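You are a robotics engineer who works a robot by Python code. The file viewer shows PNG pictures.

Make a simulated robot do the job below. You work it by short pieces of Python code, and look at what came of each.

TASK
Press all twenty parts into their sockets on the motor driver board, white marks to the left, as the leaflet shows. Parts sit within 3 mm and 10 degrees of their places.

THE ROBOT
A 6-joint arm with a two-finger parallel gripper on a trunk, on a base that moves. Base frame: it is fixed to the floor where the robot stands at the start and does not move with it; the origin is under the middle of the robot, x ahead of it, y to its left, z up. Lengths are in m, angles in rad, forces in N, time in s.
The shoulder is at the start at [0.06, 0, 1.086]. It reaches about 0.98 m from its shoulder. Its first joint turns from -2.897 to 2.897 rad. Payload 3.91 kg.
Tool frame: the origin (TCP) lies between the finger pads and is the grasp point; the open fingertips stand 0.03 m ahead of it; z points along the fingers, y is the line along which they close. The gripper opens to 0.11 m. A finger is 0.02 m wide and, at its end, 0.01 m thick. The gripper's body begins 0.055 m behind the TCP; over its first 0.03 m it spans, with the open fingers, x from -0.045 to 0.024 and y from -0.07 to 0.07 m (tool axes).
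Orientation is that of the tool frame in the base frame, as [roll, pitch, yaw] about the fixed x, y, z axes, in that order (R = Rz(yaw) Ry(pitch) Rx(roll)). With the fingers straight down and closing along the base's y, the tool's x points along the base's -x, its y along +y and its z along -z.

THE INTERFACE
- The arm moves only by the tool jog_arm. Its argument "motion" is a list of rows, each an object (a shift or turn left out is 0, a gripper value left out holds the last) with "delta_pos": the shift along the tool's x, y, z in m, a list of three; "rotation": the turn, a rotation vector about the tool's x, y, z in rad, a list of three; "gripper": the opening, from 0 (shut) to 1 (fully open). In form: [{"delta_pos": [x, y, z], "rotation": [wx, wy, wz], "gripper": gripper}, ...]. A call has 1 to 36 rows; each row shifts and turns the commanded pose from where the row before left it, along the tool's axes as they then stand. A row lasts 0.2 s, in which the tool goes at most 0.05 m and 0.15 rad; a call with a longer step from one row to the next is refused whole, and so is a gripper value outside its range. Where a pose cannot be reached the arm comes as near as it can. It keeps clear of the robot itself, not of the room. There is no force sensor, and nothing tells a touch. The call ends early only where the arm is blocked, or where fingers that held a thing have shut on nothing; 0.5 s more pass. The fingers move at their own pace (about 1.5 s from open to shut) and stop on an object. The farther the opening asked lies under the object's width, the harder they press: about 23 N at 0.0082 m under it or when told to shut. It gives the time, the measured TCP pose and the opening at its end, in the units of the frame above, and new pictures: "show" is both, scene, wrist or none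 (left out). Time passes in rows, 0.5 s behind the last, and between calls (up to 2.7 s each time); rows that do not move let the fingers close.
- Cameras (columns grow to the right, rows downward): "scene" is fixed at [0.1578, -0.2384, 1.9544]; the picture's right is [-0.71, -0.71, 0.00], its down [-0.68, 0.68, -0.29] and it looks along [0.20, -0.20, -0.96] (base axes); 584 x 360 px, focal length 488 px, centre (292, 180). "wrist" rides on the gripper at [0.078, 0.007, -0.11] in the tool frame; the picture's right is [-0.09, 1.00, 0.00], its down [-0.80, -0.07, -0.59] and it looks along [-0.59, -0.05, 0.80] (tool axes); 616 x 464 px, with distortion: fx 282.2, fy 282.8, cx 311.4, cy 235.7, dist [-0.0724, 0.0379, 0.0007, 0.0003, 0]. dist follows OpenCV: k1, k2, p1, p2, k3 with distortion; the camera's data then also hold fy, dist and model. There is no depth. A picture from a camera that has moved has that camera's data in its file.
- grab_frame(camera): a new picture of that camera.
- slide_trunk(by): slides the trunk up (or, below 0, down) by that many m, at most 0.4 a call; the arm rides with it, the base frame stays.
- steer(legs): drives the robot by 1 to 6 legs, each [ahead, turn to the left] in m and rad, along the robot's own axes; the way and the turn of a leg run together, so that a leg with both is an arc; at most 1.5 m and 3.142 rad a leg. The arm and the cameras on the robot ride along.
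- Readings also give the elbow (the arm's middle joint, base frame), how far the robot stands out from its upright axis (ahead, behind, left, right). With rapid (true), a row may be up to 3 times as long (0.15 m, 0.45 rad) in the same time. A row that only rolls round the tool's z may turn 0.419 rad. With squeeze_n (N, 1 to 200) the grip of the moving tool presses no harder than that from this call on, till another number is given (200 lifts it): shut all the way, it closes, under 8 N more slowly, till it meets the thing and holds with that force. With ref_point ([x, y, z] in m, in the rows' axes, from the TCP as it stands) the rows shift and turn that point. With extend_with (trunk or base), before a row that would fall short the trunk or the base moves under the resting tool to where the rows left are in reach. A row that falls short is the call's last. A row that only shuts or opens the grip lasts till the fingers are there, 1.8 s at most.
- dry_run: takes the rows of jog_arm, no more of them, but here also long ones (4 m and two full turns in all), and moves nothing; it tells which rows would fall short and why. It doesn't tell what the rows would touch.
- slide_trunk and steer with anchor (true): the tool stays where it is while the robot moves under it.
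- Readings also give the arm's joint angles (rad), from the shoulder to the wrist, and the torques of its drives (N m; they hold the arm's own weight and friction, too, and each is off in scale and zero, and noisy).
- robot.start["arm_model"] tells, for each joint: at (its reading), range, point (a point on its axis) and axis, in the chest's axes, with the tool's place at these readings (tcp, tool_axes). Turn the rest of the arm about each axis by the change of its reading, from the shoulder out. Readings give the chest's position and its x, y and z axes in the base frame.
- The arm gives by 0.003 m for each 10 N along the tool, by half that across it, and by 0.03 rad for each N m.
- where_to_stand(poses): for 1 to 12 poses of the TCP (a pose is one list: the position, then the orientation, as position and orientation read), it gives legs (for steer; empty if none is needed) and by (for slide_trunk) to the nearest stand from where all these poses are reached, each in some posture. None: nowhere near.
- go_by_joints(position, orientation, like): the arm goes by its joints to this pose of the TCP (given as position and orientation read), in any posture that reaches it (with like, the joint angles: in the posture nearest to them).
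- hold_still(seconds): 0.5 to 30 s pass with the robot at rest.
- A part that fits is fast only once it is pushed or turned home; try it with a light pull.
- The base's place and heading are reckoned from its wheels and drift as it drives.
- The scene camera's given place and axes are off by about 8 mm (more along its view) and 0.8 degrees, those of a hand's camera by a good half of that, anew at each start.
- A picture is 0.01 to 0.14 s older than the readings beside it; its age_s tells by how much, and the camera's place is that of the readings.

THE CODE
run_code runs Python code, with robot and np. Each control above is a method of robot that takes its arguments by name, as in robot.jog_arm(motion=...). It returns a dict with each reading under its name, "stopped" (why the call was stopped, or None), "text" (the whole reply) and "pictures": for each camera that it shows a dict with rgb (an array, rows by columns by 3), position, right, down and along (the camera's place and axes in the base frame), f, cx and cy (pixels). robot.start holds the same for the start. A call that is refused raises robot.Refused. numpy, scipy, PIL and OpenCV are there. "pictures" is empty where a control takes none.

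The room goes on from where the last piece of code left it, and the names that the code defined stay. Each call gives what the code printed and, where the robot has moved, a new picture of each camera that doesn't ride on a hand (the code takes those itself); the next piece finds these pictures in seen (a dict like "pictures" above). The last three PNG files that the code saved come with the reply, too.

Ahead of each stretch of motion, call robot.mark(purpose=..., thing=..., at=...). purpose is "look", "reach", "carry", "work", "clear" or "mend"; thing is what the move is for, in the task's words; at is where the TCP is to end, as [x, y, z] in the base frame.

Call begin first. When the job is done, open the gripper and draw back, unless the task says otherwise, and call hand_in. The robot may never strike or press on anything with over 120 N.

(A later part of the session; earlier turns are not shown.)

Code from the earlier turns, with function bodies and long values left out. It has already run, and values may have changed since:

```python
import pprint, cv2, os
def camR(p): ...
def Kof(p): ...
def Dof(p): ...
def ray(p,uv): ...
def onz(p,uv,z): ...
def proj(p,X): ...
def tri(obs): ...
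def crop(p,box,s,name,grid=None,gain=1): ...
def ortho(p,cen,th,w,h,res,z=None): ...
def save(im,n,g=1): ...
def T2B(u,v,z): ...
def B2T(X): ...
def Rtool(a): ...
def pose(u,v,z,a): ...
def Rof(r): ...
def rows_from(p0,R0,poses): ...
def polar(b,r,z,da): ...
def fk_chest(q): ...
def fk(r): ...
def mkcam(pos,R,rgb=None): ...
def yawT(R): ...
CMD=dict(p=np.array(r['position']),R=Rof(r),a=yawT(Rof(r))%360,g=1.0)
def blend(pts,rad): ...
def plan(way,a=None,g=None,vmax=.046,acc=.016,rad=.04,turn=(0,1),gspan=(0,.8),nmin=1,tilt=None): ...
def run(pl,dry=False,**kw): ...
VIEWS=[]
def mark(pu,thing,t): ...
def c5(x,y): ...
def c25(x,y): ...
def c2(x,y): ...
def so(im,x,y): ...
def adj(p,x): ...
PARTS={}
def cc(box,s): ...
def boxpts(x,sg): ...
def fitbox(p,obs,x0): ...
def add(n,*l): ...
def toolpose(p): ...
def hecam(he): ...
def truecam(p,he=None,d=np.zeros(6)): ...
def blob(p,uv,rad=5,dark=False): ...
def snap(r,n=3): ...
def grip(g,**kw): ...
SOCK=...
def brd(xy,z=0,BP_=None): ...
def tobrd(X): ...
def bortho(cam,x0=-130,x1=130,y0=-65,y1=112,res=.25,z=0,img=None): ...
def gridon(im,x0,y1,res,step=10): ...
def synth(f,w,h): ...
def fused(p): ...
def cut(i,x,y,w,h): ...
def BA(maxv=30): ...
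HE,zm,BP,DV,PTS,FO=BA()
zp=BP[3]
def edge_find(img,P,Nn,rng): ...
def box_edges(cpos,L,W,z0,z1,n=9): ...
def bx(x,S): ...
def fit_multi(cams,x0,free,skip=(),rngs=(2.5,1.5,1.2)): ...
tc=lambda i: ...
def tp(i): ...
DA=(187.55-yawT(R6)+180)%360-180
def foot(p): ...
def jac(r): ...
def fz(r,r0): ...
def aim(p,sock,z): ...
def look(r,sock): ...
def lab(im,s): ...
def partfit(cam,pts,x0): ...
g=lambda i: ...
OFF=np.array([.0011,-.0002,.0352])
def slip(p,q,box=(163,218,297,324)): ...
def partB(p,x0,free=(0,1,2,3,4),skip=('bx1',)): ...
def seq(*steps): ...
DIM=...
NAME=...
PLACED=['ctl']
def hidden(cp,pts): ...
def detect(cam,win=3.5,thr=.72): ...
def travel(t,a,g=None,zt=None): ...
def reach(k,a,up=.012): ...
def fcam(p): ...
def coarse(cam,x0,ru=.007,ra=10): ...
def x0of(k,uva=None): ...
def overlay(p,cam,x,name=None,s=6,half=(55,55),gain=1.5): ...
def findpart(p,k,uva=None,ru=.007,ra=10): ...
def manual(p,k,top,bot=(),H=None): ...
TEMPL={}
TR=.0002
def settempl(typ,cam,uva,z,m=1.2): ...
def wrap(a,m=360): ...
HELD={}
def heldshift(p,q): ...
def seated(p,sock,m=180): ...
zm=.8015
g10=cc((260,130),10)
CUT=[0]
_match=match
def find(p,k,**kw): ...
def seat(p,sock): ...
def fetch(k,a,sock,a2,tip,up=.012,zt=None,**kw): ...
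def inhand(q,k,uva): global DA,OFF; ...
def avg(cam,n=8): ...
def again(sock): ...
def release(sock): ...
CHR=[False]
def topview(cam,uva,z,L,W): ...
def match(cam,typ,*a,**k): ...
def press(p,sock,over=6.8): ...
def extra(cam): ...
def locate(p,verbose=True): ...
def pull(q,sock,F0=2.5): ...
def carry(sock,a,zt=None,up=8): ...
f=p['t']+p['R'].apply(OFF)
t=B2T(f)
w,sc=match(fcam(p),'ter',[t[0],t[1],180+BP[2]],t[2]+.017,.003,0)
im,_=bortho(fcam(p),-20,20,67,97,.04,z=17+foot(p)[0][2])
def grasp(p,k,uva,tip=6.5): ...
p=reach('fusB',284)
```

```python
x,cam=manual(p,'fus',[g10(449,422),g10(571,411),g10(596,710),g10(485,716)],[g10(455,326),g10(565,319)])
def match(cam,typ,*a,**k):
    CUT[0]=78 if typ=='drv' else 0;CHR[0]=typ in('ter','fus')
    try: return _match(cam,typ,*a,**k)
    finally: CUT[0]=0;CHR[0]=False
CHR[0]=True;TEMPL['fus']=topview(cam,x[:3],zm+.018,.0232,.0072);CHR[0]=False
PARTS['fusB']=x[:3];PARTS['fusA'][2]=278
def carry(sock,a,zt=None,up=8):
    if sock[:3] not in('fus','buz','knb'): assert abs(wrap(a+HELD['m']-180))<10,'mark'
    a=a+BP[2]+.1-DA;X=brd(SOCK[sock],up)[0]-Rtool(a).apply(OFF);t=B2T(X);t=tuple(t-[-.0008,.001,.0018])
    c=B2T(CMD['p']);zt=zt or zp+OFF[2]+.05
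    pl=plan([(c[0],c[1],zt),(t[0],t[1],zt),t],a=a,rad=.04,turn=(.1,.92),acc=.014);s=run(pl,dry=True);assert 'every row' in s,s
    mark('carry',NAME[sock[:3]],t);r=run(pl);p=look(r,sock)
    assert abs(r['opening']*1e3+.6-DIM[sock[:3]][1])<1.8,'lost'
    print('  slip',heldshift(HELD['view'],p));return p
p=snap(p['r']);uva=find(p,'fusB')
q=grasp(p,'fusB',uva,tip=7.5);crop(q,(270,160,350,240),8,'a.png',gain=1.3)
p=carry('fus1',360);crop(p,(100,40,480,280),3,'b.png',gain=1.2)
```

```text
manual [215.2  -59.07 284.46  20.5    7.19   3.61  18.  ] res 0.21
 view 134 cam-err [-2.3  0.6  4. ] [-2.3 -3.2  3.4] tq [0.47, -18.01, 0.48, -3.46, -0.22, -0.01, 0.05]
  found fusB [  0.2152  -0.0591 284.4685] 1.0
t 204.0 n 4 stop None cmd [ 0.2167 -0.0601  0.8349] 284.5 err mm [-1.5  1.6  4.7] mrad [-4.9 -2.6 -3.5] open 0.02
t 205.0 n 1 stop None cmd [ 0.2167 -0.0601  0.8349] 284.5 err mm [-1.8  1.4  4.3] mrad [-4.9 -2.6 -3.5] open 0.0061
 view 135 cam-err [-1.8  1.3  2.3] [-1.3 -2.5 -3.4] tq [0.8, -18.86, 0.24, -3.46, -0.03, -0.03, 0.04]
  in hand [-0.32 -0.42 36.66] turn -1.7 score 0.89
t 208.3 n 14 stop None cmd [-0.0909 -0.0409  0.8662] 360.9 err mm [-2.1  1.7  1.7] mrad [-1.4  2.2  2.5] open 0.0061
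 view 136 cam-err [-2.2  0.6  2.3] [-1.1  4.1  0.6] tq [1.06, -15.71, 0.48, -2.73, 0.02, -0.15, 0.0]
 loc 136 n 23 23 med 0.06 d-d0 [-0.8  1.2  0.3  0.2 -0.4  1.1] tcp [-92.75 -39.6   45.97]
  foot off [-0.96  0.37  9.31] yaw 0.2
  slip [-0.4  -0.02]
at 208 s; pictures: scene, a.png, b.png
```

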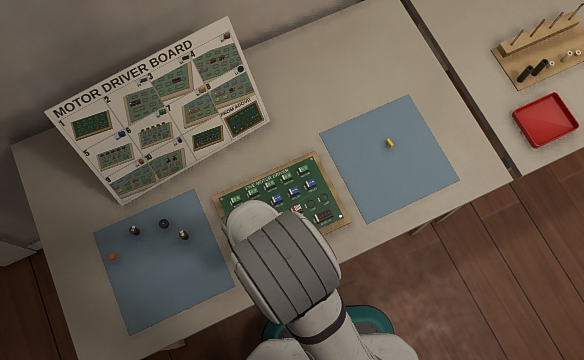

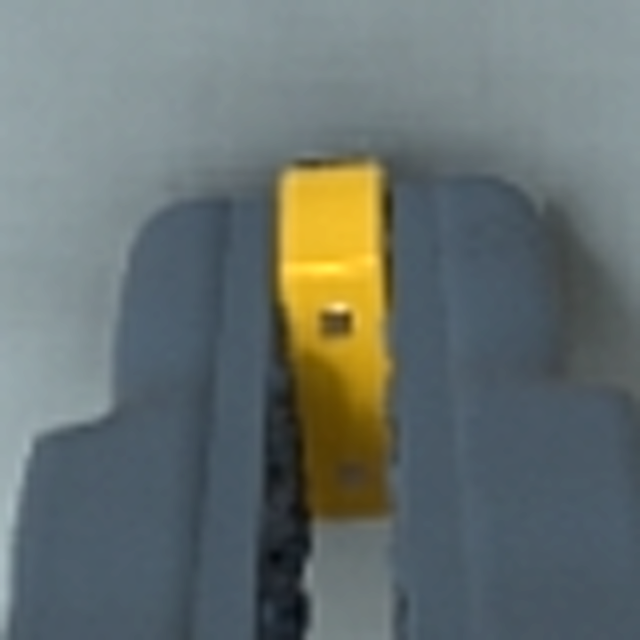

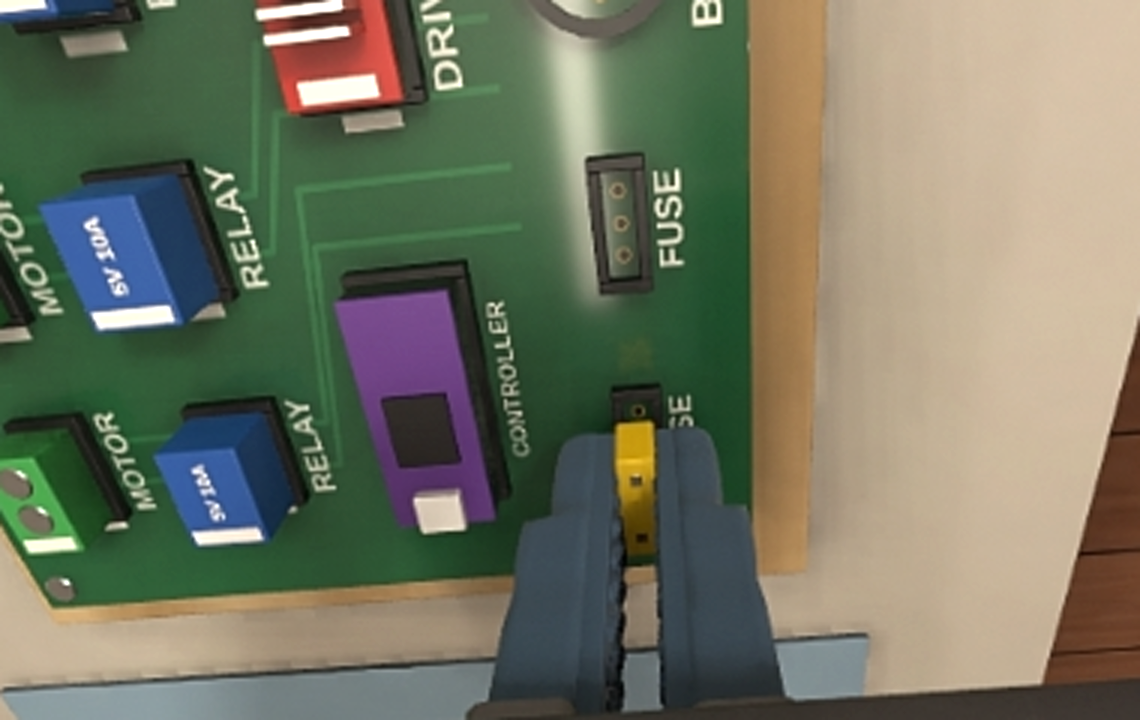

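```python
OFF[0]=0.0
def pull(q,sock,F0=3.2):
    p=HELD['free'];f,_=foot(q);assert f[2]<2 and np.hypot(*(f[:2]-SOCK[sock]))<2.2,'not home'
    t=B2T(CMD['p']+brd(f[:2])[0]-brd(SOCK[sock])[0]);hov=p['t'][2]-p['r']['cmd']['p'][2]
    t[2]=.5*(t[2]+(fz(q['r'],p['r'])+F0)/3050)+.5*(q['t'][2]-hov+.0006)
    mark('work',NAME[sock[:3]],t)
    for it in range(4):
        r=run(plan([tuple(t)],vmax=.003,acc=.0015));w=locate(snap(r,1));w['load']=1
        dz=(w['t'][2]-q['t'][2])*1e3;F=fz(r,p['r']);print('  PULL force',round(F,1),'rise',round(dz,2),'read rise',round((r['position'][2]-q['r']['position'][2])*1e3,2));w['rise']=dz
        if dz>.2 or F<-1.5: break
        t[2]+=.0004 if F<2 else .0006
    return w
p=seat(p,'fus1')
p=fetch('fusA',278,'fus2',360,7.5)
```

```text
t 209.6 n 5 stop None cmd [-0.0903 -0.0412  0.8501] 360.7 err mm [-2.5  1.3  8.6] mrad [ 1.3 -5.3  4.1] open 0.0061
 view 137 cam-err [-1.7  2.2  9. ] [ 3.1 -2.5  4.7] tq [2.66, -6.74, 0.66, 0.74, -0.29, 0.28, -0.07]
 loc 137 n 21 21 med 0.07 d-d0 [-1.6  0.7 -0.2 -0.5  0.1  1.1] tcp [-92.2  -40.2   36.65]
  foot off [-0.27  0.01 -0.01] yaw 0.13
  force 24.0 slip [-0.03 -0.03]
  part at fus1 [1.63 0.7  3.   0.28]
t 210.8 n 5 stop None cmd [-0.0906 -0.0412  0.8583] 360.7 err mm [-2.3  1.4  0.4] mrad [0.1 0.4 3.1] open 0.0061
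 view 138 cam-err [-2.4  1.6  2.8] [1.8 0.2 1.9] tq [1.88, -18.06, 0.05, -2.5, -0.12, 0.42, -0.12]
 loc 138 n 21 21 med 0.07 d-d0 [-2.1  0.4  1.6 -0.3 -0.5  0.1] tcp [-92.24 -40.07  36.65]
  PULL force -7.8 rise -0.01 read rise 0.0
t 212.2 n 4 stop None cmd [-0.0906 -0.0412  0.8814] 360.7 err mm [-1.5  0.8  2.4] mrad [0.1 0.4 3.1] open 0.0173
 view 139 cam-err [-1.3  2.9  2.9] [1.  1.1 1.5] tq [0.77, -15.17, 0.04, -3.29, -0.03, 0.02, 0.0]
 loc 139 n 24 24 med 0.07 d-d0 [-1.4  1.   1.5 -1.1 -0.5 -1. ] tcp [-91.08 -40.56  59.65]
  part at fus1 [ 3.9  -2.01 -3.    0.31]
t 215.3 n 13 stop None cmd [0.3142 0.0644 0.8615] 278 err mm [ 0.3 -0.6  1.9] mrad [2.4 3.6 0.4] open 0.0211
 view 140 cam-err [-0.5  1.5  2.3] [ 2.1  1.5 -1.5] tq [0.68, -23.75, -0.07, -5.94, -0.19, -0.14, 0.07]
 view 141 cam-err [-0.5  1.5  2.3] [ 2.1  1.5 -1.5] tq [0.68, -23.75, -0.07, -5.94, -0.19, -0.14, 0.07]
  found fusA [  0.3134   0.0649 277.9888] 0.98
t 216.3 n 4 stop None cmd [0.314  0.0639 0.8367] 278.0 err mm [-1.  -0.1  3.2] mrad [2.4 3.6 2.6] open 0.0211
t 217.1 n 1 stop None cmd [0.314  0.0639 0.8367] 278.0 err mm [-1.3 -0.6  3.6] mrad [2.4 3.6 2.6] open 0.0059
 view 142 cam-err [-2.  -0.8  2.2] [3.8 2.8 0.5] tq [0.59, -24.02, 0.49, -5.85, -0.05, 0.0, 0.01]
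  in hand [-2.78 -0.54 38.09] turn -2.0 score 0.88
t 220.4 n 15 stop None cmd [-0.0465 -0.0403  0.8677] 360.9 err mm [-1.4  1.1  2.6] mrad [-0.7  4.   1.5] open 0.0059
 view 143 cam-err [-0.8  0.8  0.6] [ 0.5  5.2 -0.1] tq [1.0, -16.28, 0.24, -2.74, -0.01, -0.03, 0.01]
 loc 143 n 25 25 med 0.06 d-d0 [-1.3  1.8  1.5 -0.  -0.1  2.4] tcp [-47.46 -40.16  48.3 ]
  foot off [-0.11 -0.28 10.2 ] yaw 0.23
  slip [-0.71 -0.05]
at 220 s; pictures: scene, c.png, a.png, b.png
```

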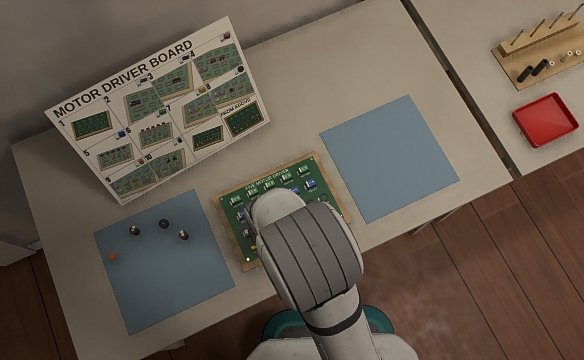

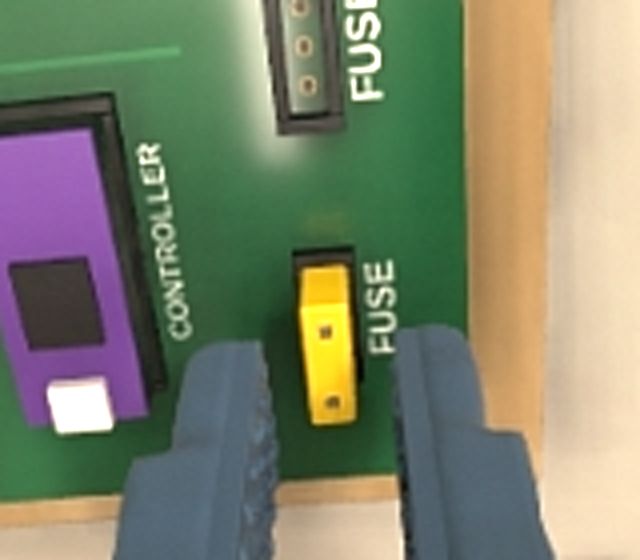

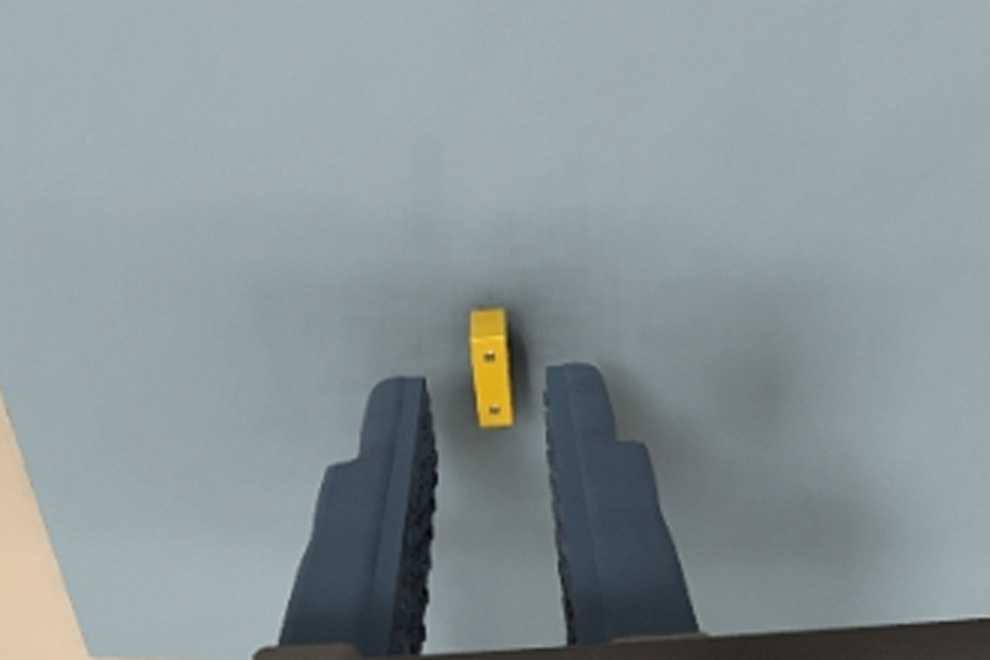

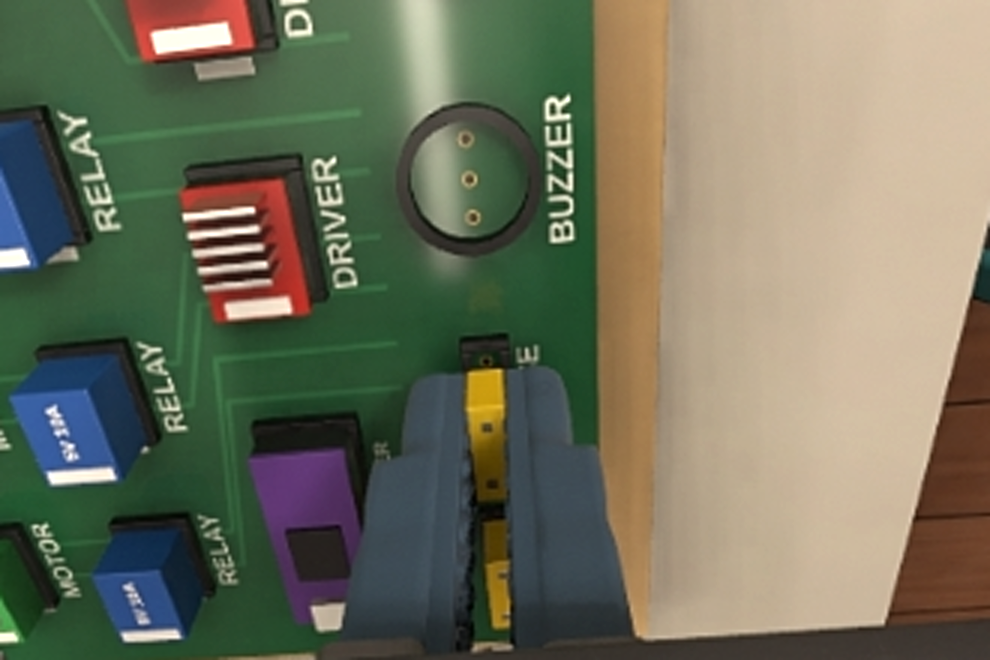

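```python
DIM['fus'][2]=19;OFF[0]+=.00055
seated.__defaults__=(0,)
for i in(137,139): seated(VIEWS[i],'fus1')
p=seat(p,'fus2')
c3=cc((150,60),3)
for k,l in {'buz':[(0,c2(1028,161)),(125,c25(823,140))],'capB':[(0,c2(970,103)),(125,c25(604,377)),(32,c25(243,679))],'capA':[(0,c2(1197,115)),(87,c3(577,592))],'knb':[(32,c25(851,641)),(93,c25(1208,396)),(87,c3(263,431))]}.items():
    X,e=tri([(fcam(VIEWS[i]),uv) for i,uv in l]);print(k,B2T(X),(X[2]-zm)*1e3,e,PARTS[k]);PARTS[k][:2]=B2T(X)[:2]
```

```text
part at fus1 [-0.74  0.25 -1.85  0.77]
  part at fus1 [-0.6  -0.12 -0.18  0.79]
t 221.6 n 5 stop None cmd [-0.0469 -0.04    0.8507] 360.6 err mm [-3.1  0.   9.8] mrad [-2.1  0.1  2.5] open 0.0059
 view 144 cam-err [-1.6  0.6 10. ] [0.8 1.3 3.5] tq [1.48, -7.61, 0.53, -0.1, -0.1, -0.21, -0.08]
 loc 144 n 23 23 med 0.06 d-d0 [-0.8  0.7  1.   0.1 -0.8  0.1] tcp [-48.56 -40.11  37.29]
  foot off [-0.72 -0.05 -0.81] yaw 0.1
  force 24.4 slip [0.04 0.03]
  part at fus2 [-0.7   0.3  -2.15  0.79]
t 222.8 n 5 stop None cmd [-0.0476 -0.0401  0.8585] 360.6 err mm [-2.5  0.1  2. ] mrad [-3.3  2.8  2.5] open 0.0059
 view 145 cam-err [-1.4  1.3  2.2] [0.3 4.7 2.2] tq [1.28, -15.18, 0.33, -2.81, -0.13, 0.12, 0.12]
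 loc 145 n 24 24 med 0.06 d-d0 [-2.5 -0.   0.8 -0.2 -0.9  0.2] tcp [-48.65 -40.07  37.39]
  PULL force 3.6 rise 0.1 read rise 0.0
t 223.1 n 1 stop None cmd [-0.0476 -0.0401  0.8591] 360.6 err mm [-2.6  0.2  1.4] mrad [-0.7  4.   2.5] open 0.0059
 view 146 cam-err [-1.4  1.2  1.6] [1.3 5.9 2.2] tq [0.63, -17.6, 0.45, -3.25, -0.16, 0.03, 0.09]
 loc 146 n 24 24 med 0.06 d-d0 [-2.5  0.5  1.9 -0.2 -1.   0.1] tcp [-48.62 -39.97  37.35]
  PULL force -3.6 rise 0.06 read rise 0.0
t 224.7 n 4 stop None cmd [-0.0476 -0.0401  0.8814] 360.6 err mm [-0.6 -0.   1.6] mrad [-1.4  2.2  2.5] open 0.017
 view 147 cam-err [-1.8 -0.2  3. ] [0.  4.7 3.2] tq [1.09, -14.98, 0.08, -3.28, -0.05, 0.04, -0.02]
 loc 147 n 29 29 med 0.05 d-d0 [-1.6  1.5  1.5  0.5 -0.7 -0.4] tcp [-48.27 -40.32  59.93]
  part at fus2 [-0.59 -0.2  -0.61  0.82]
buz [-0.2698  0.1053  0.8146] 13.061088345986516 [array([-0.1,  0.1]), array([-0.3, -0.1])] [-0.2689  0.1051  0.    ]
capB [-0.2348  0.0565  0.8336] 32.07956289599323 [array([0.1, 0. ]), array([-0.2,  0.7]), array([ 0.5, -0.1])] [-0.2347  0.0576 90.    ]
capA [-0.3358  0.1138  0.8335] 32.01889610808528 [array([ 0.1, -0.1]), array([ 0.2, -0. ])] [-0.335   0.1153 55.    ]
knb [-0.4031  0.0791  0.8209] 19.36987404931323 [array([-0.3,  0.2]), array([ 0.1, -0.3]), array([-0. , -0.1])] [-0.4032  0.0797  0.    ]
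at 225 s; pictures: scene, c.png
```

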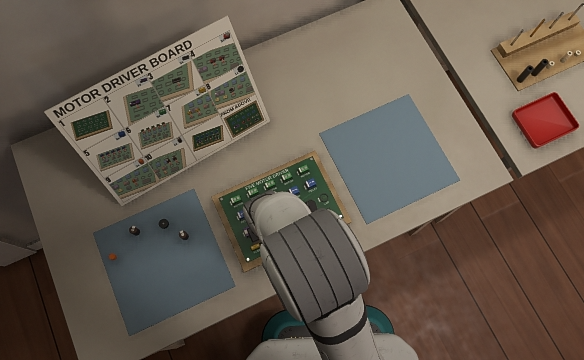

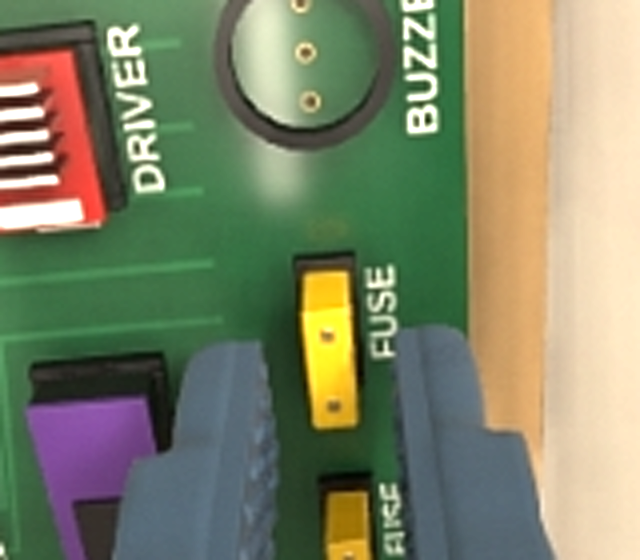

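```python
DIM['fus'][2]=20;DIM['knb'][2]=19.5;DIM['cap'][2]=32
p=reach('buz',360)
crop(p,(260,130,360,230),10,'b.png',grid=10,gain=2);crop(p,(0,0,616,300),2,'a.png',grid=50)
```

```text
t 226.9 n 9 stop None cmd [-0.2698  0.1053  0.8565] 360 err mm [-2.3  0.1  3. ] mrad [ 1.8  2.1 -1.6] open 0.0374
 view 148 cam-err [-2.4  1.   1.5] [-1.   3.9 -1.5] tq [1.16, -23.73, 0.3, -5.29, -0.03, -0.11, -0.02]
at 227 s; pictures: scene, b.png, a.png
```

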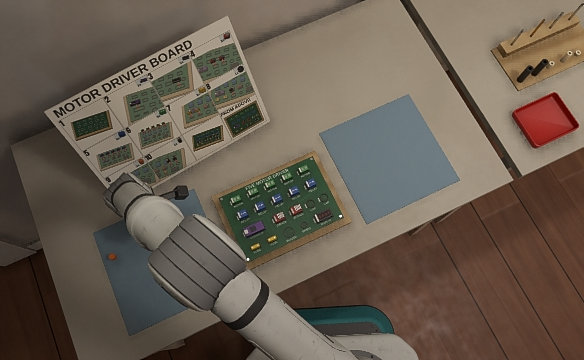

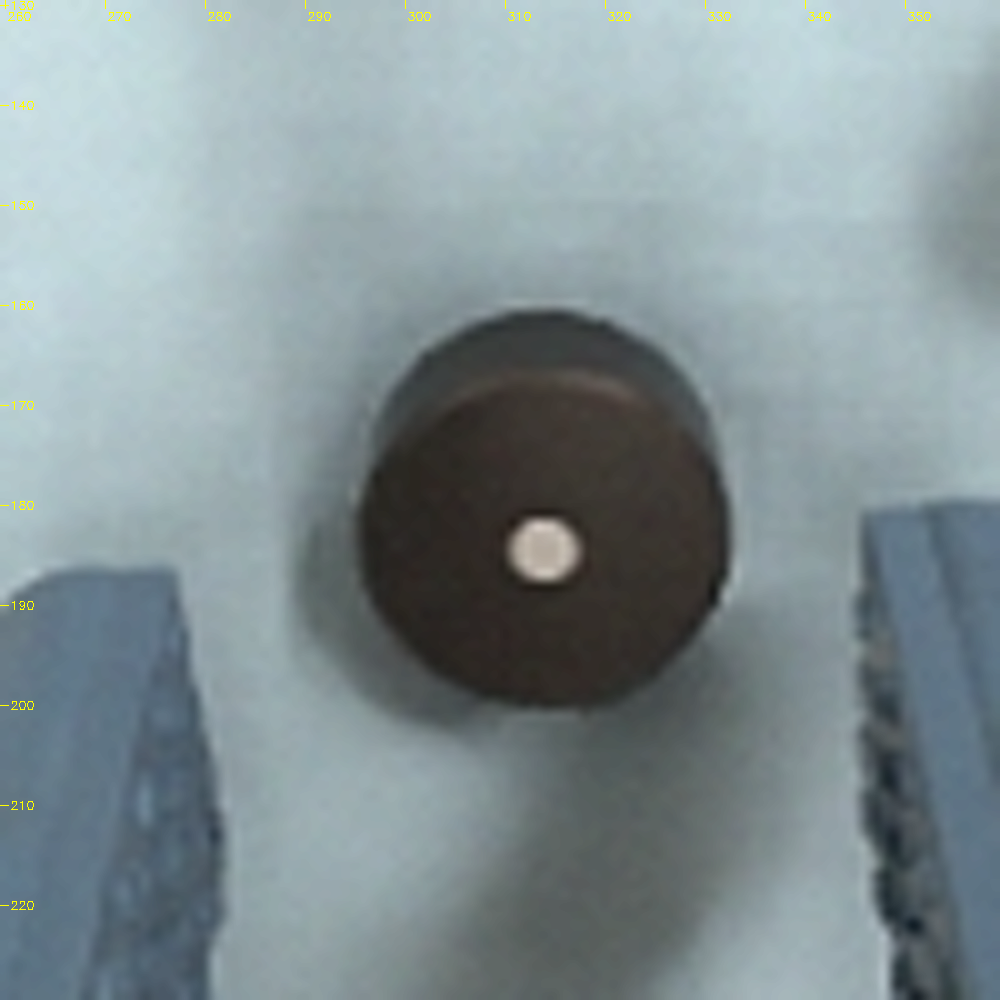

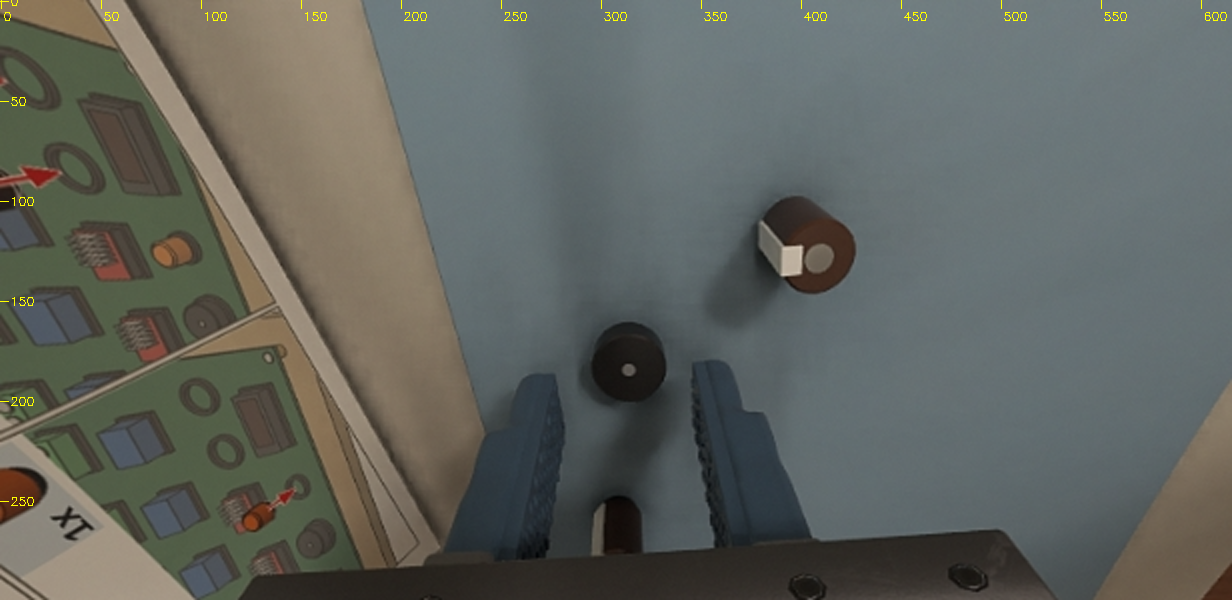

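```python
cam=fcam(p)
X,e=tri([(fcam(VIEWS[0]),c2(1028,161)),(fcam(VIEWS[125]),c25(823,140)),(cam,g10(545,550))]);print(B2T(X),X[2]-zm,e)
H=.0138;DIM['buz'][2]=13.8
k=B2T(onz(cam,[g10(545,550),g10(358,530),g10(734,530),g10(555,710),g10(540,368)],zm+H));print(k,np.linalg.norm(k[1]-k[2]),np.linalg.norm(k[3]-k[4]))
PARTS['buz']=np.r_[k[0,:2],0];TEMPL['buz']=topview(cam,PARTS['buz'],zm+H,.012,.012)
save(np.hstack([cv2.resize(topview(fcam(VIEWS[i]),[*PARTS[n][:2],0],zm+.032,.03,.03),None,fx=3,fy=3) for i,n in((125,'capB'),(148,'capB'),(0,'capA'))]),'c.png',1.5)
p=snap(p['r']);uva=find(p,'buz',ra=0)
q=grasp(p,'buz',uva,tip=6.5);crop(q,(270,160,350,240),8,'a.png',gain=1.6)
p=carry('buz',360);crop(p,(100,40,480,280),3,'b.png',gain=1.2)
```

```text
[-0.2698  0.1051  0.8152] 0.013733777594748475 [array([ 0.3, -0. ]), array([-0.8, -0. ]), array([-0.5, -0.5])]
[[-0.2701  0.1048  0.8153]
 [-0.2677  0.1159  0.8153]
 [-0.2698  0.0933  0.8153]
 [-0.2813  0.1051  0.8153]
 [-0.2584  0.1041  0.8153]] 0.022750084414283465 0.022887842286440845
 view 149 cam-err [-2.4  1.   1.5] [-1.   3.9 -1.5] tq [1.16, -23.73, 0.3, -5.29, -0.03, -0.11, -0.02]
  found buz [-0.2701  0.1048  0.    ] 1.0
t 227.8 n 3 stop None cmd [-0.2684  0.1037  0.8355] 360.0 err mm [-0.8  0.5  2.7] mrad [ 1.8  2.1 -1.6] open 0.0374
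t 228.6 n 1 stop None cmd [-0.2684  0.1037  0.8355] 360.0 err mm [-0.7  0.7  2.4] mrad [ 1.8  2.1 -1.6] open 0.0216
 view 150 cam-err [-1.7  1.3  2.8] [ 2.   3.7 -1.5] tq [0.79, -23.65, 0.14, -5.33, -0.18, -0.1, -0.02]
  in hand [-0.42 -0.04 36.61] turn 0.0 score 0.98
t 231.5 n 12 stop None cmd [-0.0068 -0.0398  0.8662] 360.9 err mm [-1.9 -0.6  3. ] mrad [-4.2  3.1  2.5] open 0.0216
 view 151 cam-err [-1.6  0.9  4.1] [-2.3  4.9  1.4] tq [0.55, -15.1, 0.54, -3.04, -0.14, -0.11, 0.0]
 loc 151 n 27 27 med 0.07 d-d0 [-1.9  2.3  0.6 -0.8  0.2  0.3] tcp [ -8.47 -41.82  46.66]
  foot off [-0.64 -1.88 10.05] yaw 0.25
  slip [-0.1   0.05]
at 231 s; pictures: scene, c.png, a.png, b.png
```

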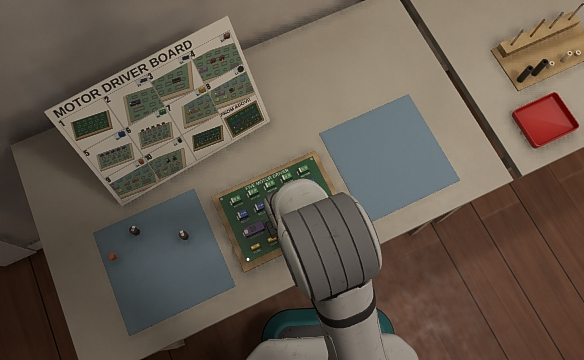

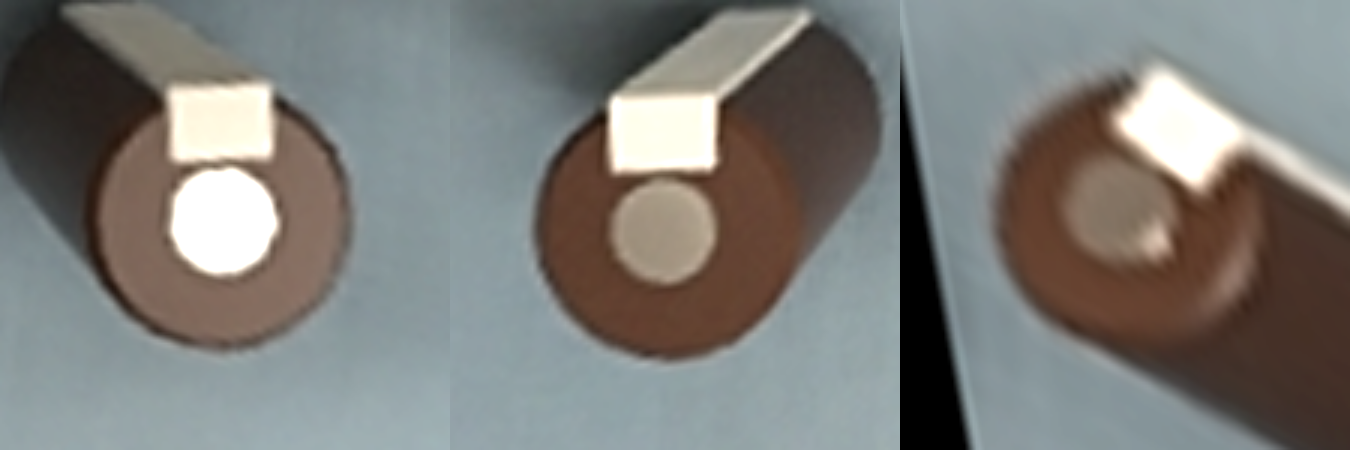

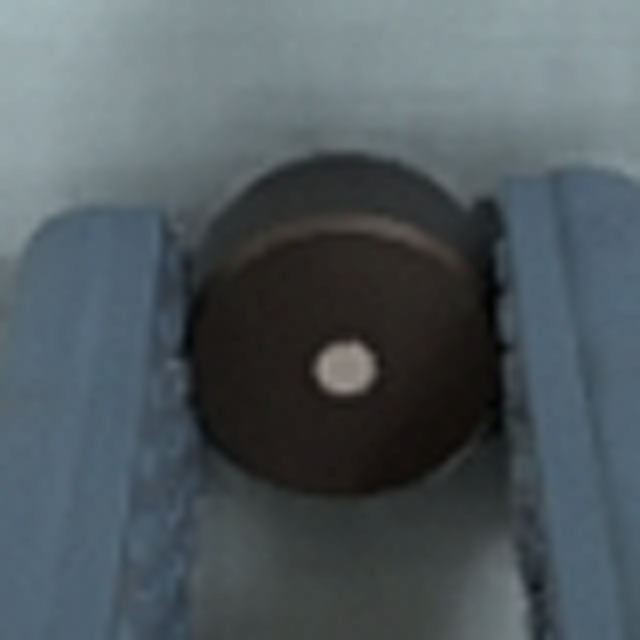

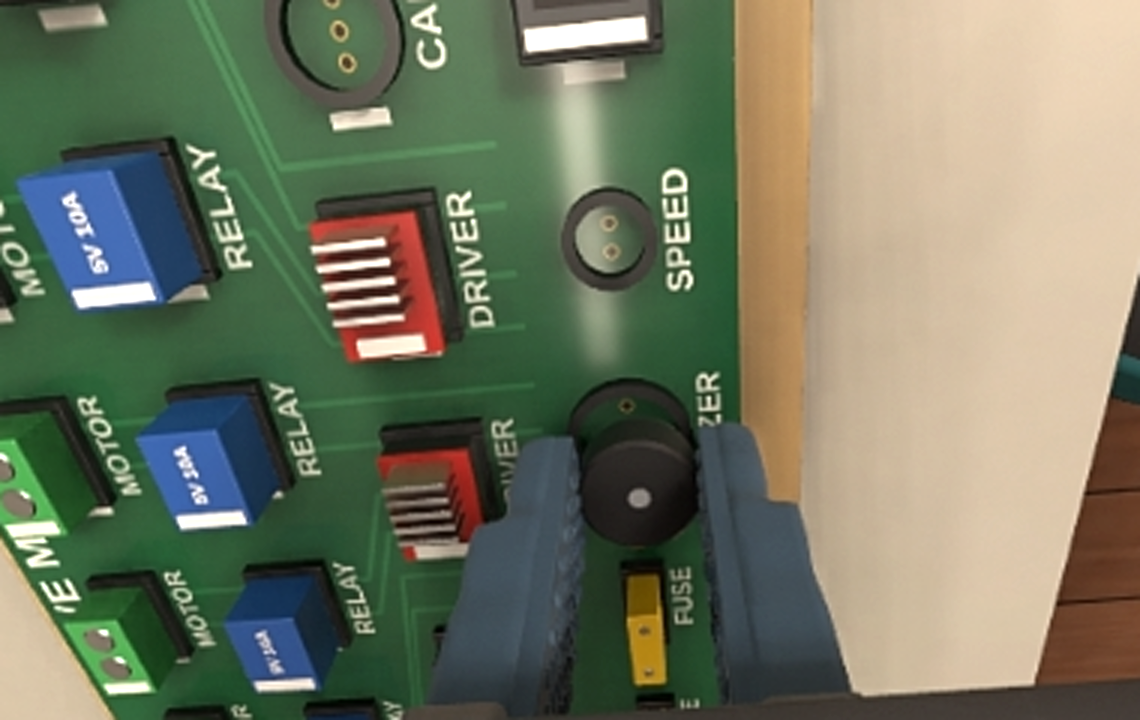

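```python
def release(sock):
    L,W,H=DIM[sock[:3]];c=B2T(CMD['p']);t=(c[0],c[1],zp+.03+max(H,20)/1e3+.008)
    mark('clear',NAME[sock[:3]],t)
    ps,a=plan([t],vmax=.02,acc=.01)
    r=run(([(CMD['p'],CMD['R'],(W+(7.5 if sock=='buz' else 9))/110)]+ps,a))
    if sock not in PLACED: PLACED.append(sock)
    return locate(snap(r))
OFF[0]+=.0003
p=seat(p,'buz')
p=reach('knb',360)
crop(p,(260,130,360,230),10,'b.png',grid=10,gain=1.5);crop(p,(0,0,616,300),2,'a.png',grid=50)
```

```text
t 232.8 n 5 stop None cmd [-0.0065 -0.0379  0.8493] 360.6 err mm [-2.2 -1.2  9.7] mrad [-0.7  7.2 -2.1] open 0.022
 view 152 cam-err [-2.3 -1.4  8.5] [-0.1  9.4 -1.8] tq [1.71, -10.11, 0.31, -3.41, -0.07, -1.15, 0.02]
 loc 152 n 27 27 med 0.1 d-d0 [-3.4 -1.8  0.4  0.2 -1.1  1.2] tcp [ -7.76 -39.97  36.23]
  foot off [ 0.33 -0.05 -0.38] yaw -0.24
  force 16.5 slip [0.09 0.59]
  part at buz [-0.25 -0.06  0.    0.96]
t 233.9 n 5 stop None cmd [-0.0062 -0.0379  0.8561] 360.6 err mm [-2.6 -1.1  2.8] mrad [-1.3  8.5 -1.1] open 0.0215
 view 153 cam-err [-2.6 -1.3  1.7] [ 1.3 10.8 -1.4] tq [1.66, -17.26, 0.71, -4.66, -0.17, -0.83, 0.04]
 loc 153 n 27 27 med 0.09 d-d0 [-1.9 -0.7  0.4  0.2 -1.2  0.7] tcp [ -7.67 -39.88  35.66]
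  PULL force -4.8 rise -0.57 read rise -0.1
t 235.3 n 4 stop None cmd [-0.0062 -0.0379  0.8814] 360.6 err mm [-1.4  0.8  4.1] mrad [-7.5 -0.2 -0.1] open 0.0307
 view 154 cam-err [-1.3  1.7  1.1] [-5.9  1.7 -2.9] tq [0.27, -14.84, 0.36, -3.15, -0.01, -0.03, 0.04]
 loc 154 n 34 33 med 0.07 d-d0 [-1.4  0.8  0.9 -0.2 -0.3 -0.8] tcp [ -7.13 -38.15  59.75]
  part at buz [-0.17 -0.07  0.    0.97]
t 238.4 n 13 stop None cmd [-0.4031  0.0791  0.863 ] 360 err mm [-2.   1.   0.4] mrad [-0.5 -1.5  3.4] open 0.0278
 view 155 cam-err [-0.7 -0.2 -0.5] [-1.1  1.8  2.2] tq [0.97, -25.49, 0.48, -6.14, 0.02, -0.14, -0.05]
at 238 s; pictures: scene, c.png, b.png, a.png
```

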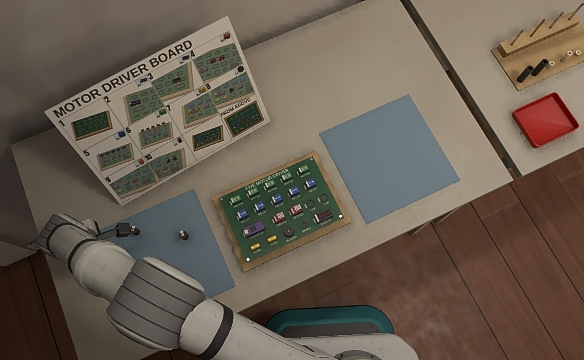

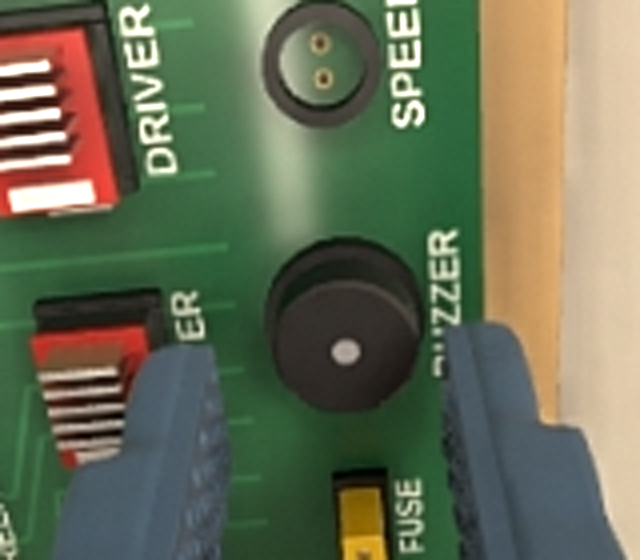

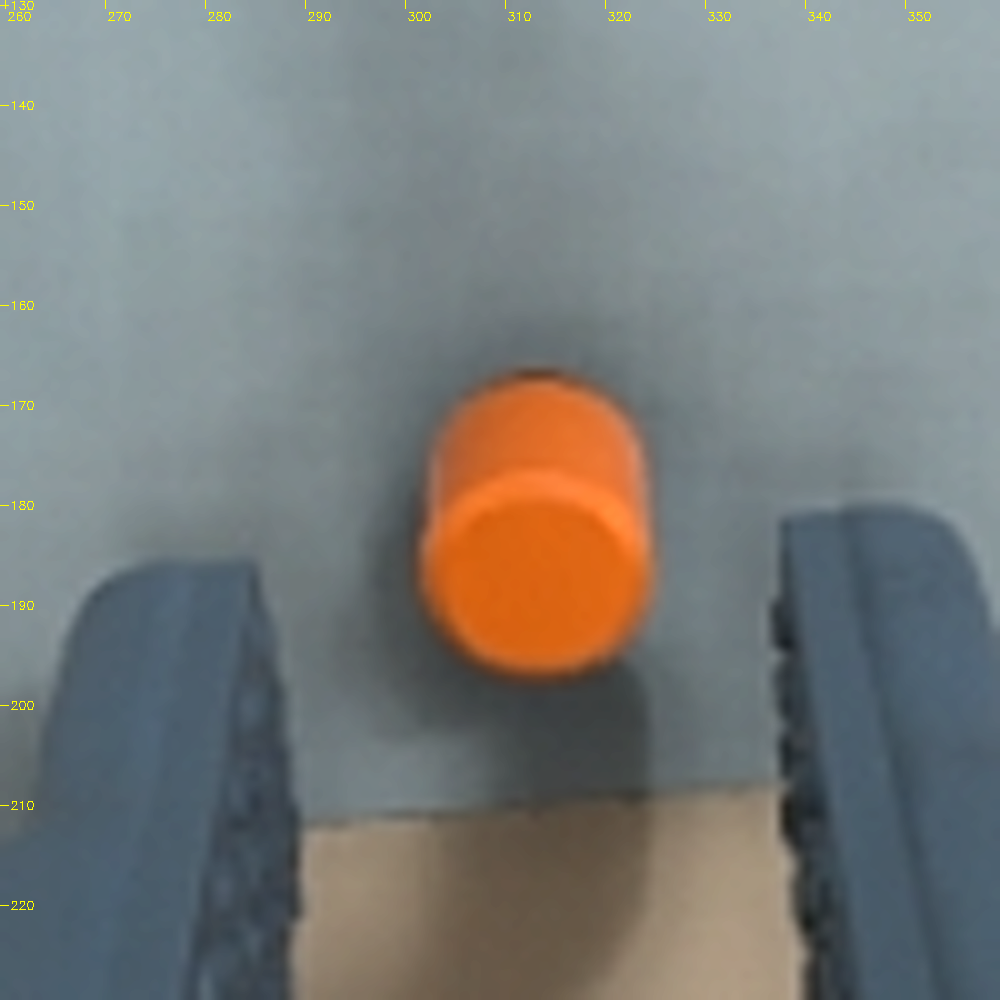

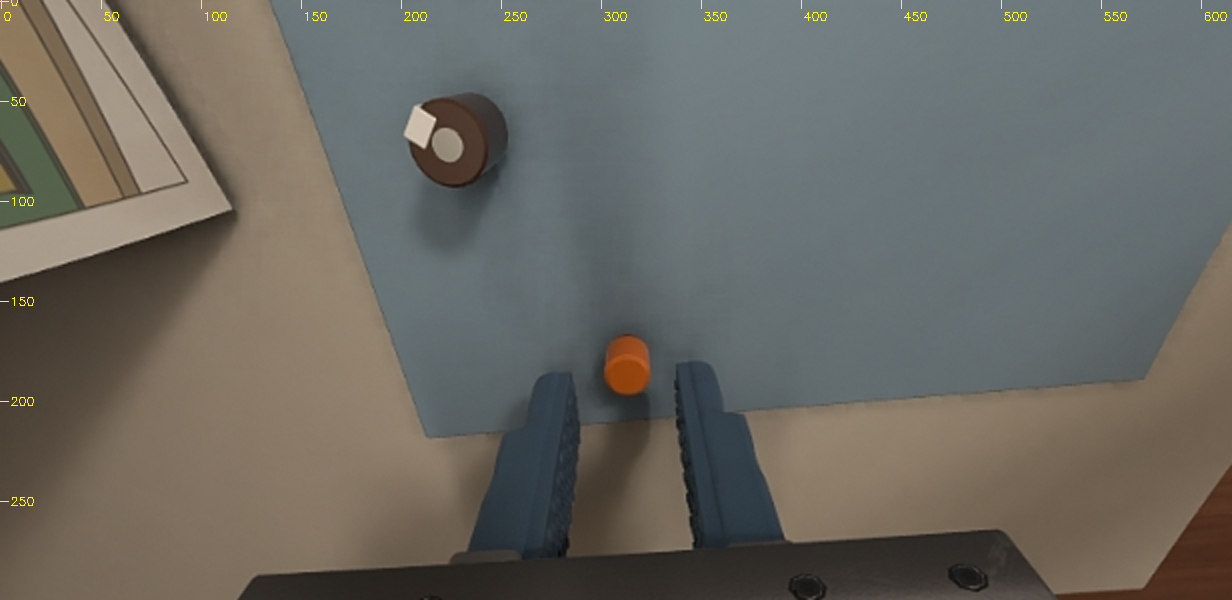

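```python
seated(VIEWS[153],'buz')
cam=fcam(p)
X,e=tri([(fcam(VIEWS[i]),uv) for i,uv in [(32,c25(851,641)),(93,c25(1208,396)),(87,c3(263,431)),(155,g10(538,583))]]);print(B2T(X),X[2]-zm,e)
DIM['knb'][2]=19.5;H=.0195
k=B2T(onz(cam,[g10(538,583),g10(420,565),g10(655,565)],zm+H));print(k,np.linalg.norm(k[1]-k[2]))
print('from the bottom edge',B2T(onz(cam,g10(538,375),zm+.004))[0,0]-.0068)
PARTS['knb']=np.r_[k[0,:2],0];TEMPL['knb']=topview(cam,PARTS['knb'],zm+H,.016,.0108)
save(cv2.resize(topview(cam,[*PARTS['capA'][:2],55],zm+.032,.03,.03),None,fx=4,fy=4),'c.png',1.5)
p=snap(p['r']);uva=find(p,'knb',ra=0)
q=grasp(p,'knb',uva,tip=7.5);crop(q,(270,160,350,240),8,'a.png',gain=1.6)
print(mkcam(*hecam(HE))['position'])
p=carry('knb',360);crop(p,(100,40,480,280),3,'b.png',gain=1.2)
```

```text
part at buz [-0.18 -0.04  0.    0.96]
[-0.4033  0.079   0.8211] 0.019615939056157217 [array([-0.1,  0.3]), array([ 0.5, -0.4]), array([-0.4,  0. ]), array([-0.1, -0.8])]
[[-0.4038  0.079   0.821 ]
 [-0.402   0.086   0.821 ]
 [-0.4032  0.0719  0.821 ]] 0.014188688183973596
from the bottom edge -0.40389661045848907
 view 156 cam-err [-0.7 -0.2 -0.5] [-1.1  1.8  2.2] tq [0.97, -25.49, 0.48, -6.14, 0.02, -0.14, -0.05]
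  found knb [-0.4038  0.079   0.    ] 1.0
t 239.6 n 4 stop None cmd [-0.4027  0.078   0.8389] 360.0 err mm [-1.4  0.3  2.4] mrad [-0.5 -1.5  3.4] open 0.0278
t 240.3 n 1 stop None cmd [-0.4027  0.078   0.8389] 360.0 err mm [-1.4  0.4  2.1] mrad [-0.5 -1.5  3.4] open 0.0127
 view 157 cam-err [-1.7  2.5  1.5] [1.  3.2 3.1] tq [0.73, -25.45, 0.45, -6.14, -0.04, 0.03, 0.02]
  in hand [ 0.08 -0.7  39.18] turn 0.0 score 0.85
[ 0.0798  0.0069 -0.1119]
t 243.7 n 15 stop None cmd [ 0.0326 -0.0393  0.8688] 360.9 err mm [-1.2  0.4  4. ] mrad [-1.7  4.4 -3.5] open 0.0127
 view 158 cam-err [-1.4  0.5  3.6] [-1.8  5.1 -3.2] tq [0.39, -16.29, 0.04, -3.05, -0.2, -0.06, 0.06]
 loc 158 n 27 27 med 0.08 d-d0 [-0.2 -0.4  0.4 -1.  -0.5  0.5] tcp [ 32.19 -41.5   49.73]
  foot off [ 0.4  -1.54 10.55] yaw -0.07
  slip [-0.92 -1.3 ]
at 244 s; pictures: scene, c.png, a.png, b.png
```

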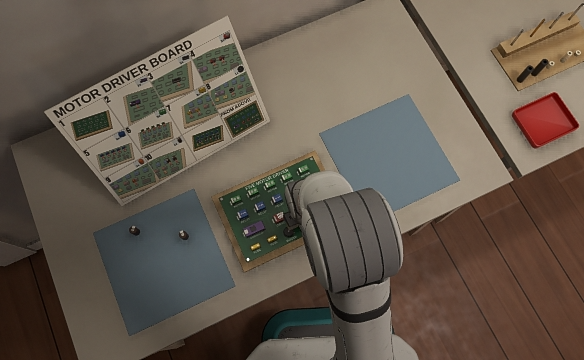

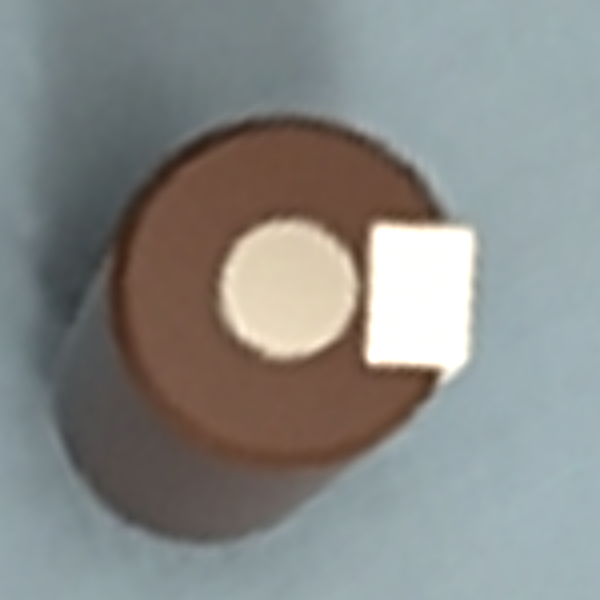

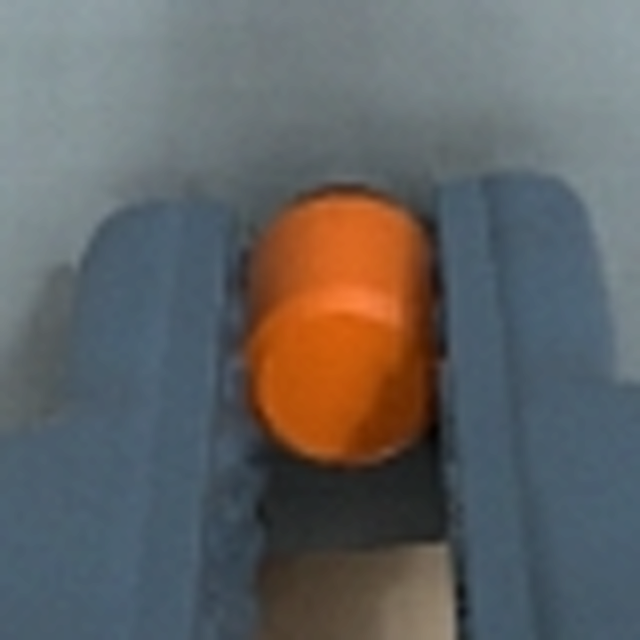

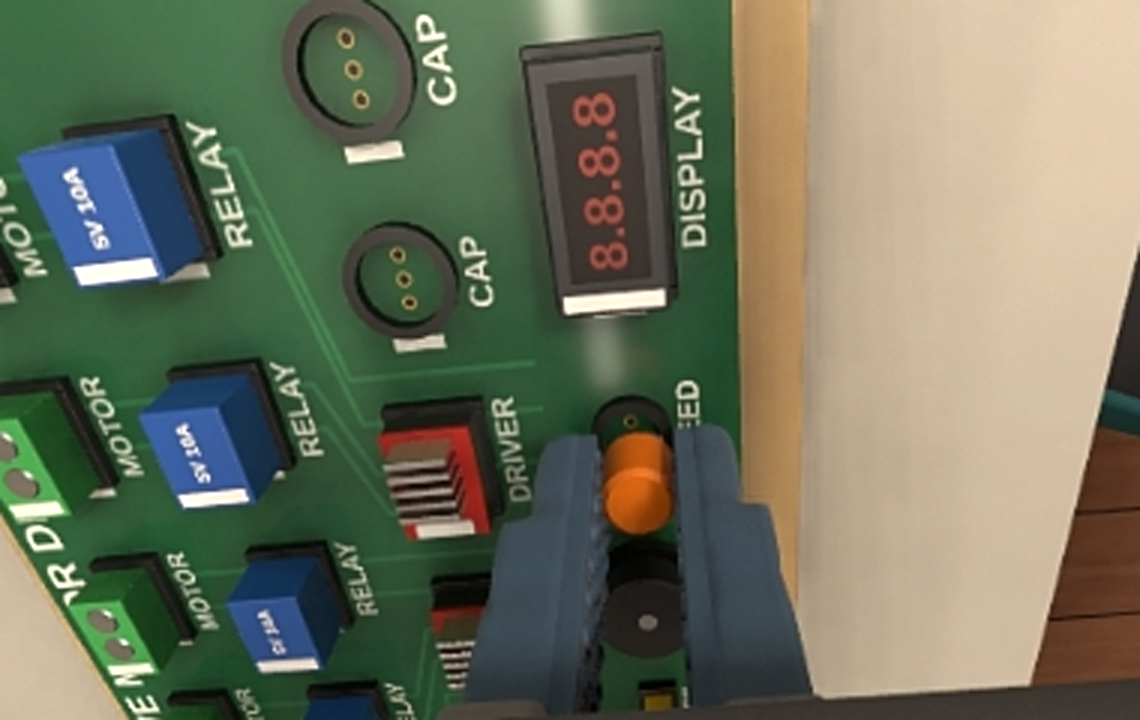

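```python
cam=fcam(VIEWS[155]);an=np.radians(55);dx,dy=(287-300)/4*TR,(300-289)/4*TR
PARTS['capA']=np.r_[PARTS['capA'][0]+dx*np.cos(an)-dy*np.sin(an),PARTS['capA'][1]+dx*np.sin(an)+dy*np.cos(an),53.2]
TEMPL['cap']=topview(cam,PARTS['capA'],zm+.032,.0176,.012);PARTS['capB'][2]=91
print(match(fcam(VIEWS[148]),'cap',PARTS['capB'],zm+.032),match(fcam(VIEWS[125]),'cap',PARTS['capB'],zm+.032))
p=seat(p,'knb')
p=reach('capA',233.5)
crop(p,(260,130,360,230),8,'b.png',grid=10,gain=1.5);crop(p,(0,0,616,300),2,'a.png',grid=50);find(p,'capA')
```

```text
(array([-0.2355,  0.0562, 91.7428]), np.float64(0.8986561298370361)) (array([-0.2349,  0.0568, 91.7785]), np.float64(0.773067831993103))
t 245.2 n 6 stop None cmd [ 0.0322 -0.0377  0.8514] 360.9 err mm [-1.2 -0.7  9.9] mrad [-1.7  4.4 -4.7] open 0.013
 view 159 cam-err [-1.6  0.3  9.1] [ 0.5  5.  -6.3] tq [1.01, -10.73, 0.54, -2.38, -0.18, -0.77, 0.06]
 loc 159 n 23 23 med 0.1 d-d0 [-1.3 -0.   1.7 -0.5 -0.9  0.3] tcp [ 31.9  -39.97  37.85]
  foot off [ 0.1  -0.01 -1.34] yaw -0.05
  force 16.8 slip [ 3.06 -0.22]
  part at knb [-0.51  0.68  0.    0.84]
t 246.1 n 4 stop None cmd [ 0.0323 -0.0377  0.8577] 360.9 err mm [-1.3 -0.6  3.6] mrad [-0.1  5.9 -3.7] open 0.0126
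 view 160 cam-err [-0.1 -0.1  2.6] [-0.6  7.3 -5. ] tq [-0.38, -16.38, 0.28, -4.71, 0.07, -0.77, 0.03]
 loc 160 n 24 24 med 0.1 d-d0 [-0.1  0.7  0.6 -0.1 -0.3 -0. ] tcp [ 31.96 -39.9   37.41]
  PULL force 1.9 rise -0.44 read rise 0.0
t 246.4 n 1 stop None cmd [ 0.0323 -0.0377  0.8581] 360.9 err mm [-1.3 -0.6  3.2] mrad [ 1.8  5.3 -3.7] open 0.0126
 view 161 cam-err [-0.1 -0.   2.2] [ 0.7  6.6 -4.3] tq [1.55, -17.89, 0.52, -4.41, -0.28, -0.68, 0.21]
 loc 161 n 24 24 med 0.09 d-d0 [-2.5  2.1  0.1 -0.1 -0.2 -0. ] tcp [ 31.92 -39.88  37.41]
  PULL force -3.3 rise -0.44 read rise 0.0
t 247.9 n 4 stop None cmd [ 0.0323 -0.0377  0.8814] 360.9 err mm [0.6 0.6 3.6] mrad [-3.   0.6 -5.7] open 0.0225
 view 162 cam-err [0.4 1.  2.9] [-1.1  2.4 -3. ] tq [0.07, -16.12, 0.09, -3.86, -0.07, 0.04, 0.05]
 loc 162 n 27 27 med 0.07 d-d0 [-0.7  1.3  1.7 -0.3 -0.2 -0.1] tcp [ 33.22 -38.99  61.14]
  part at knb [-0.45  0.28  0.    0.93]
t 252.3 n 19 stop None cmd [-0.3366  0.1136  0.8755] 233.5 err mm [-0.7  1.   2.9] mrad [ 1.9  0.8 -0.9] open 0.0317
 view 163 cam-err [-1.2  1.5  3.3] [ 1.8 -0.6 -1.8] tq [0.69, -24.79, 0.3, -6.04, -0.06, -0.08, -0.01]
  found capA [-0.3363  0.1137 52.8462] 0.91
at 252 s; pictures: scene, c.png, b.png, a.png
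```

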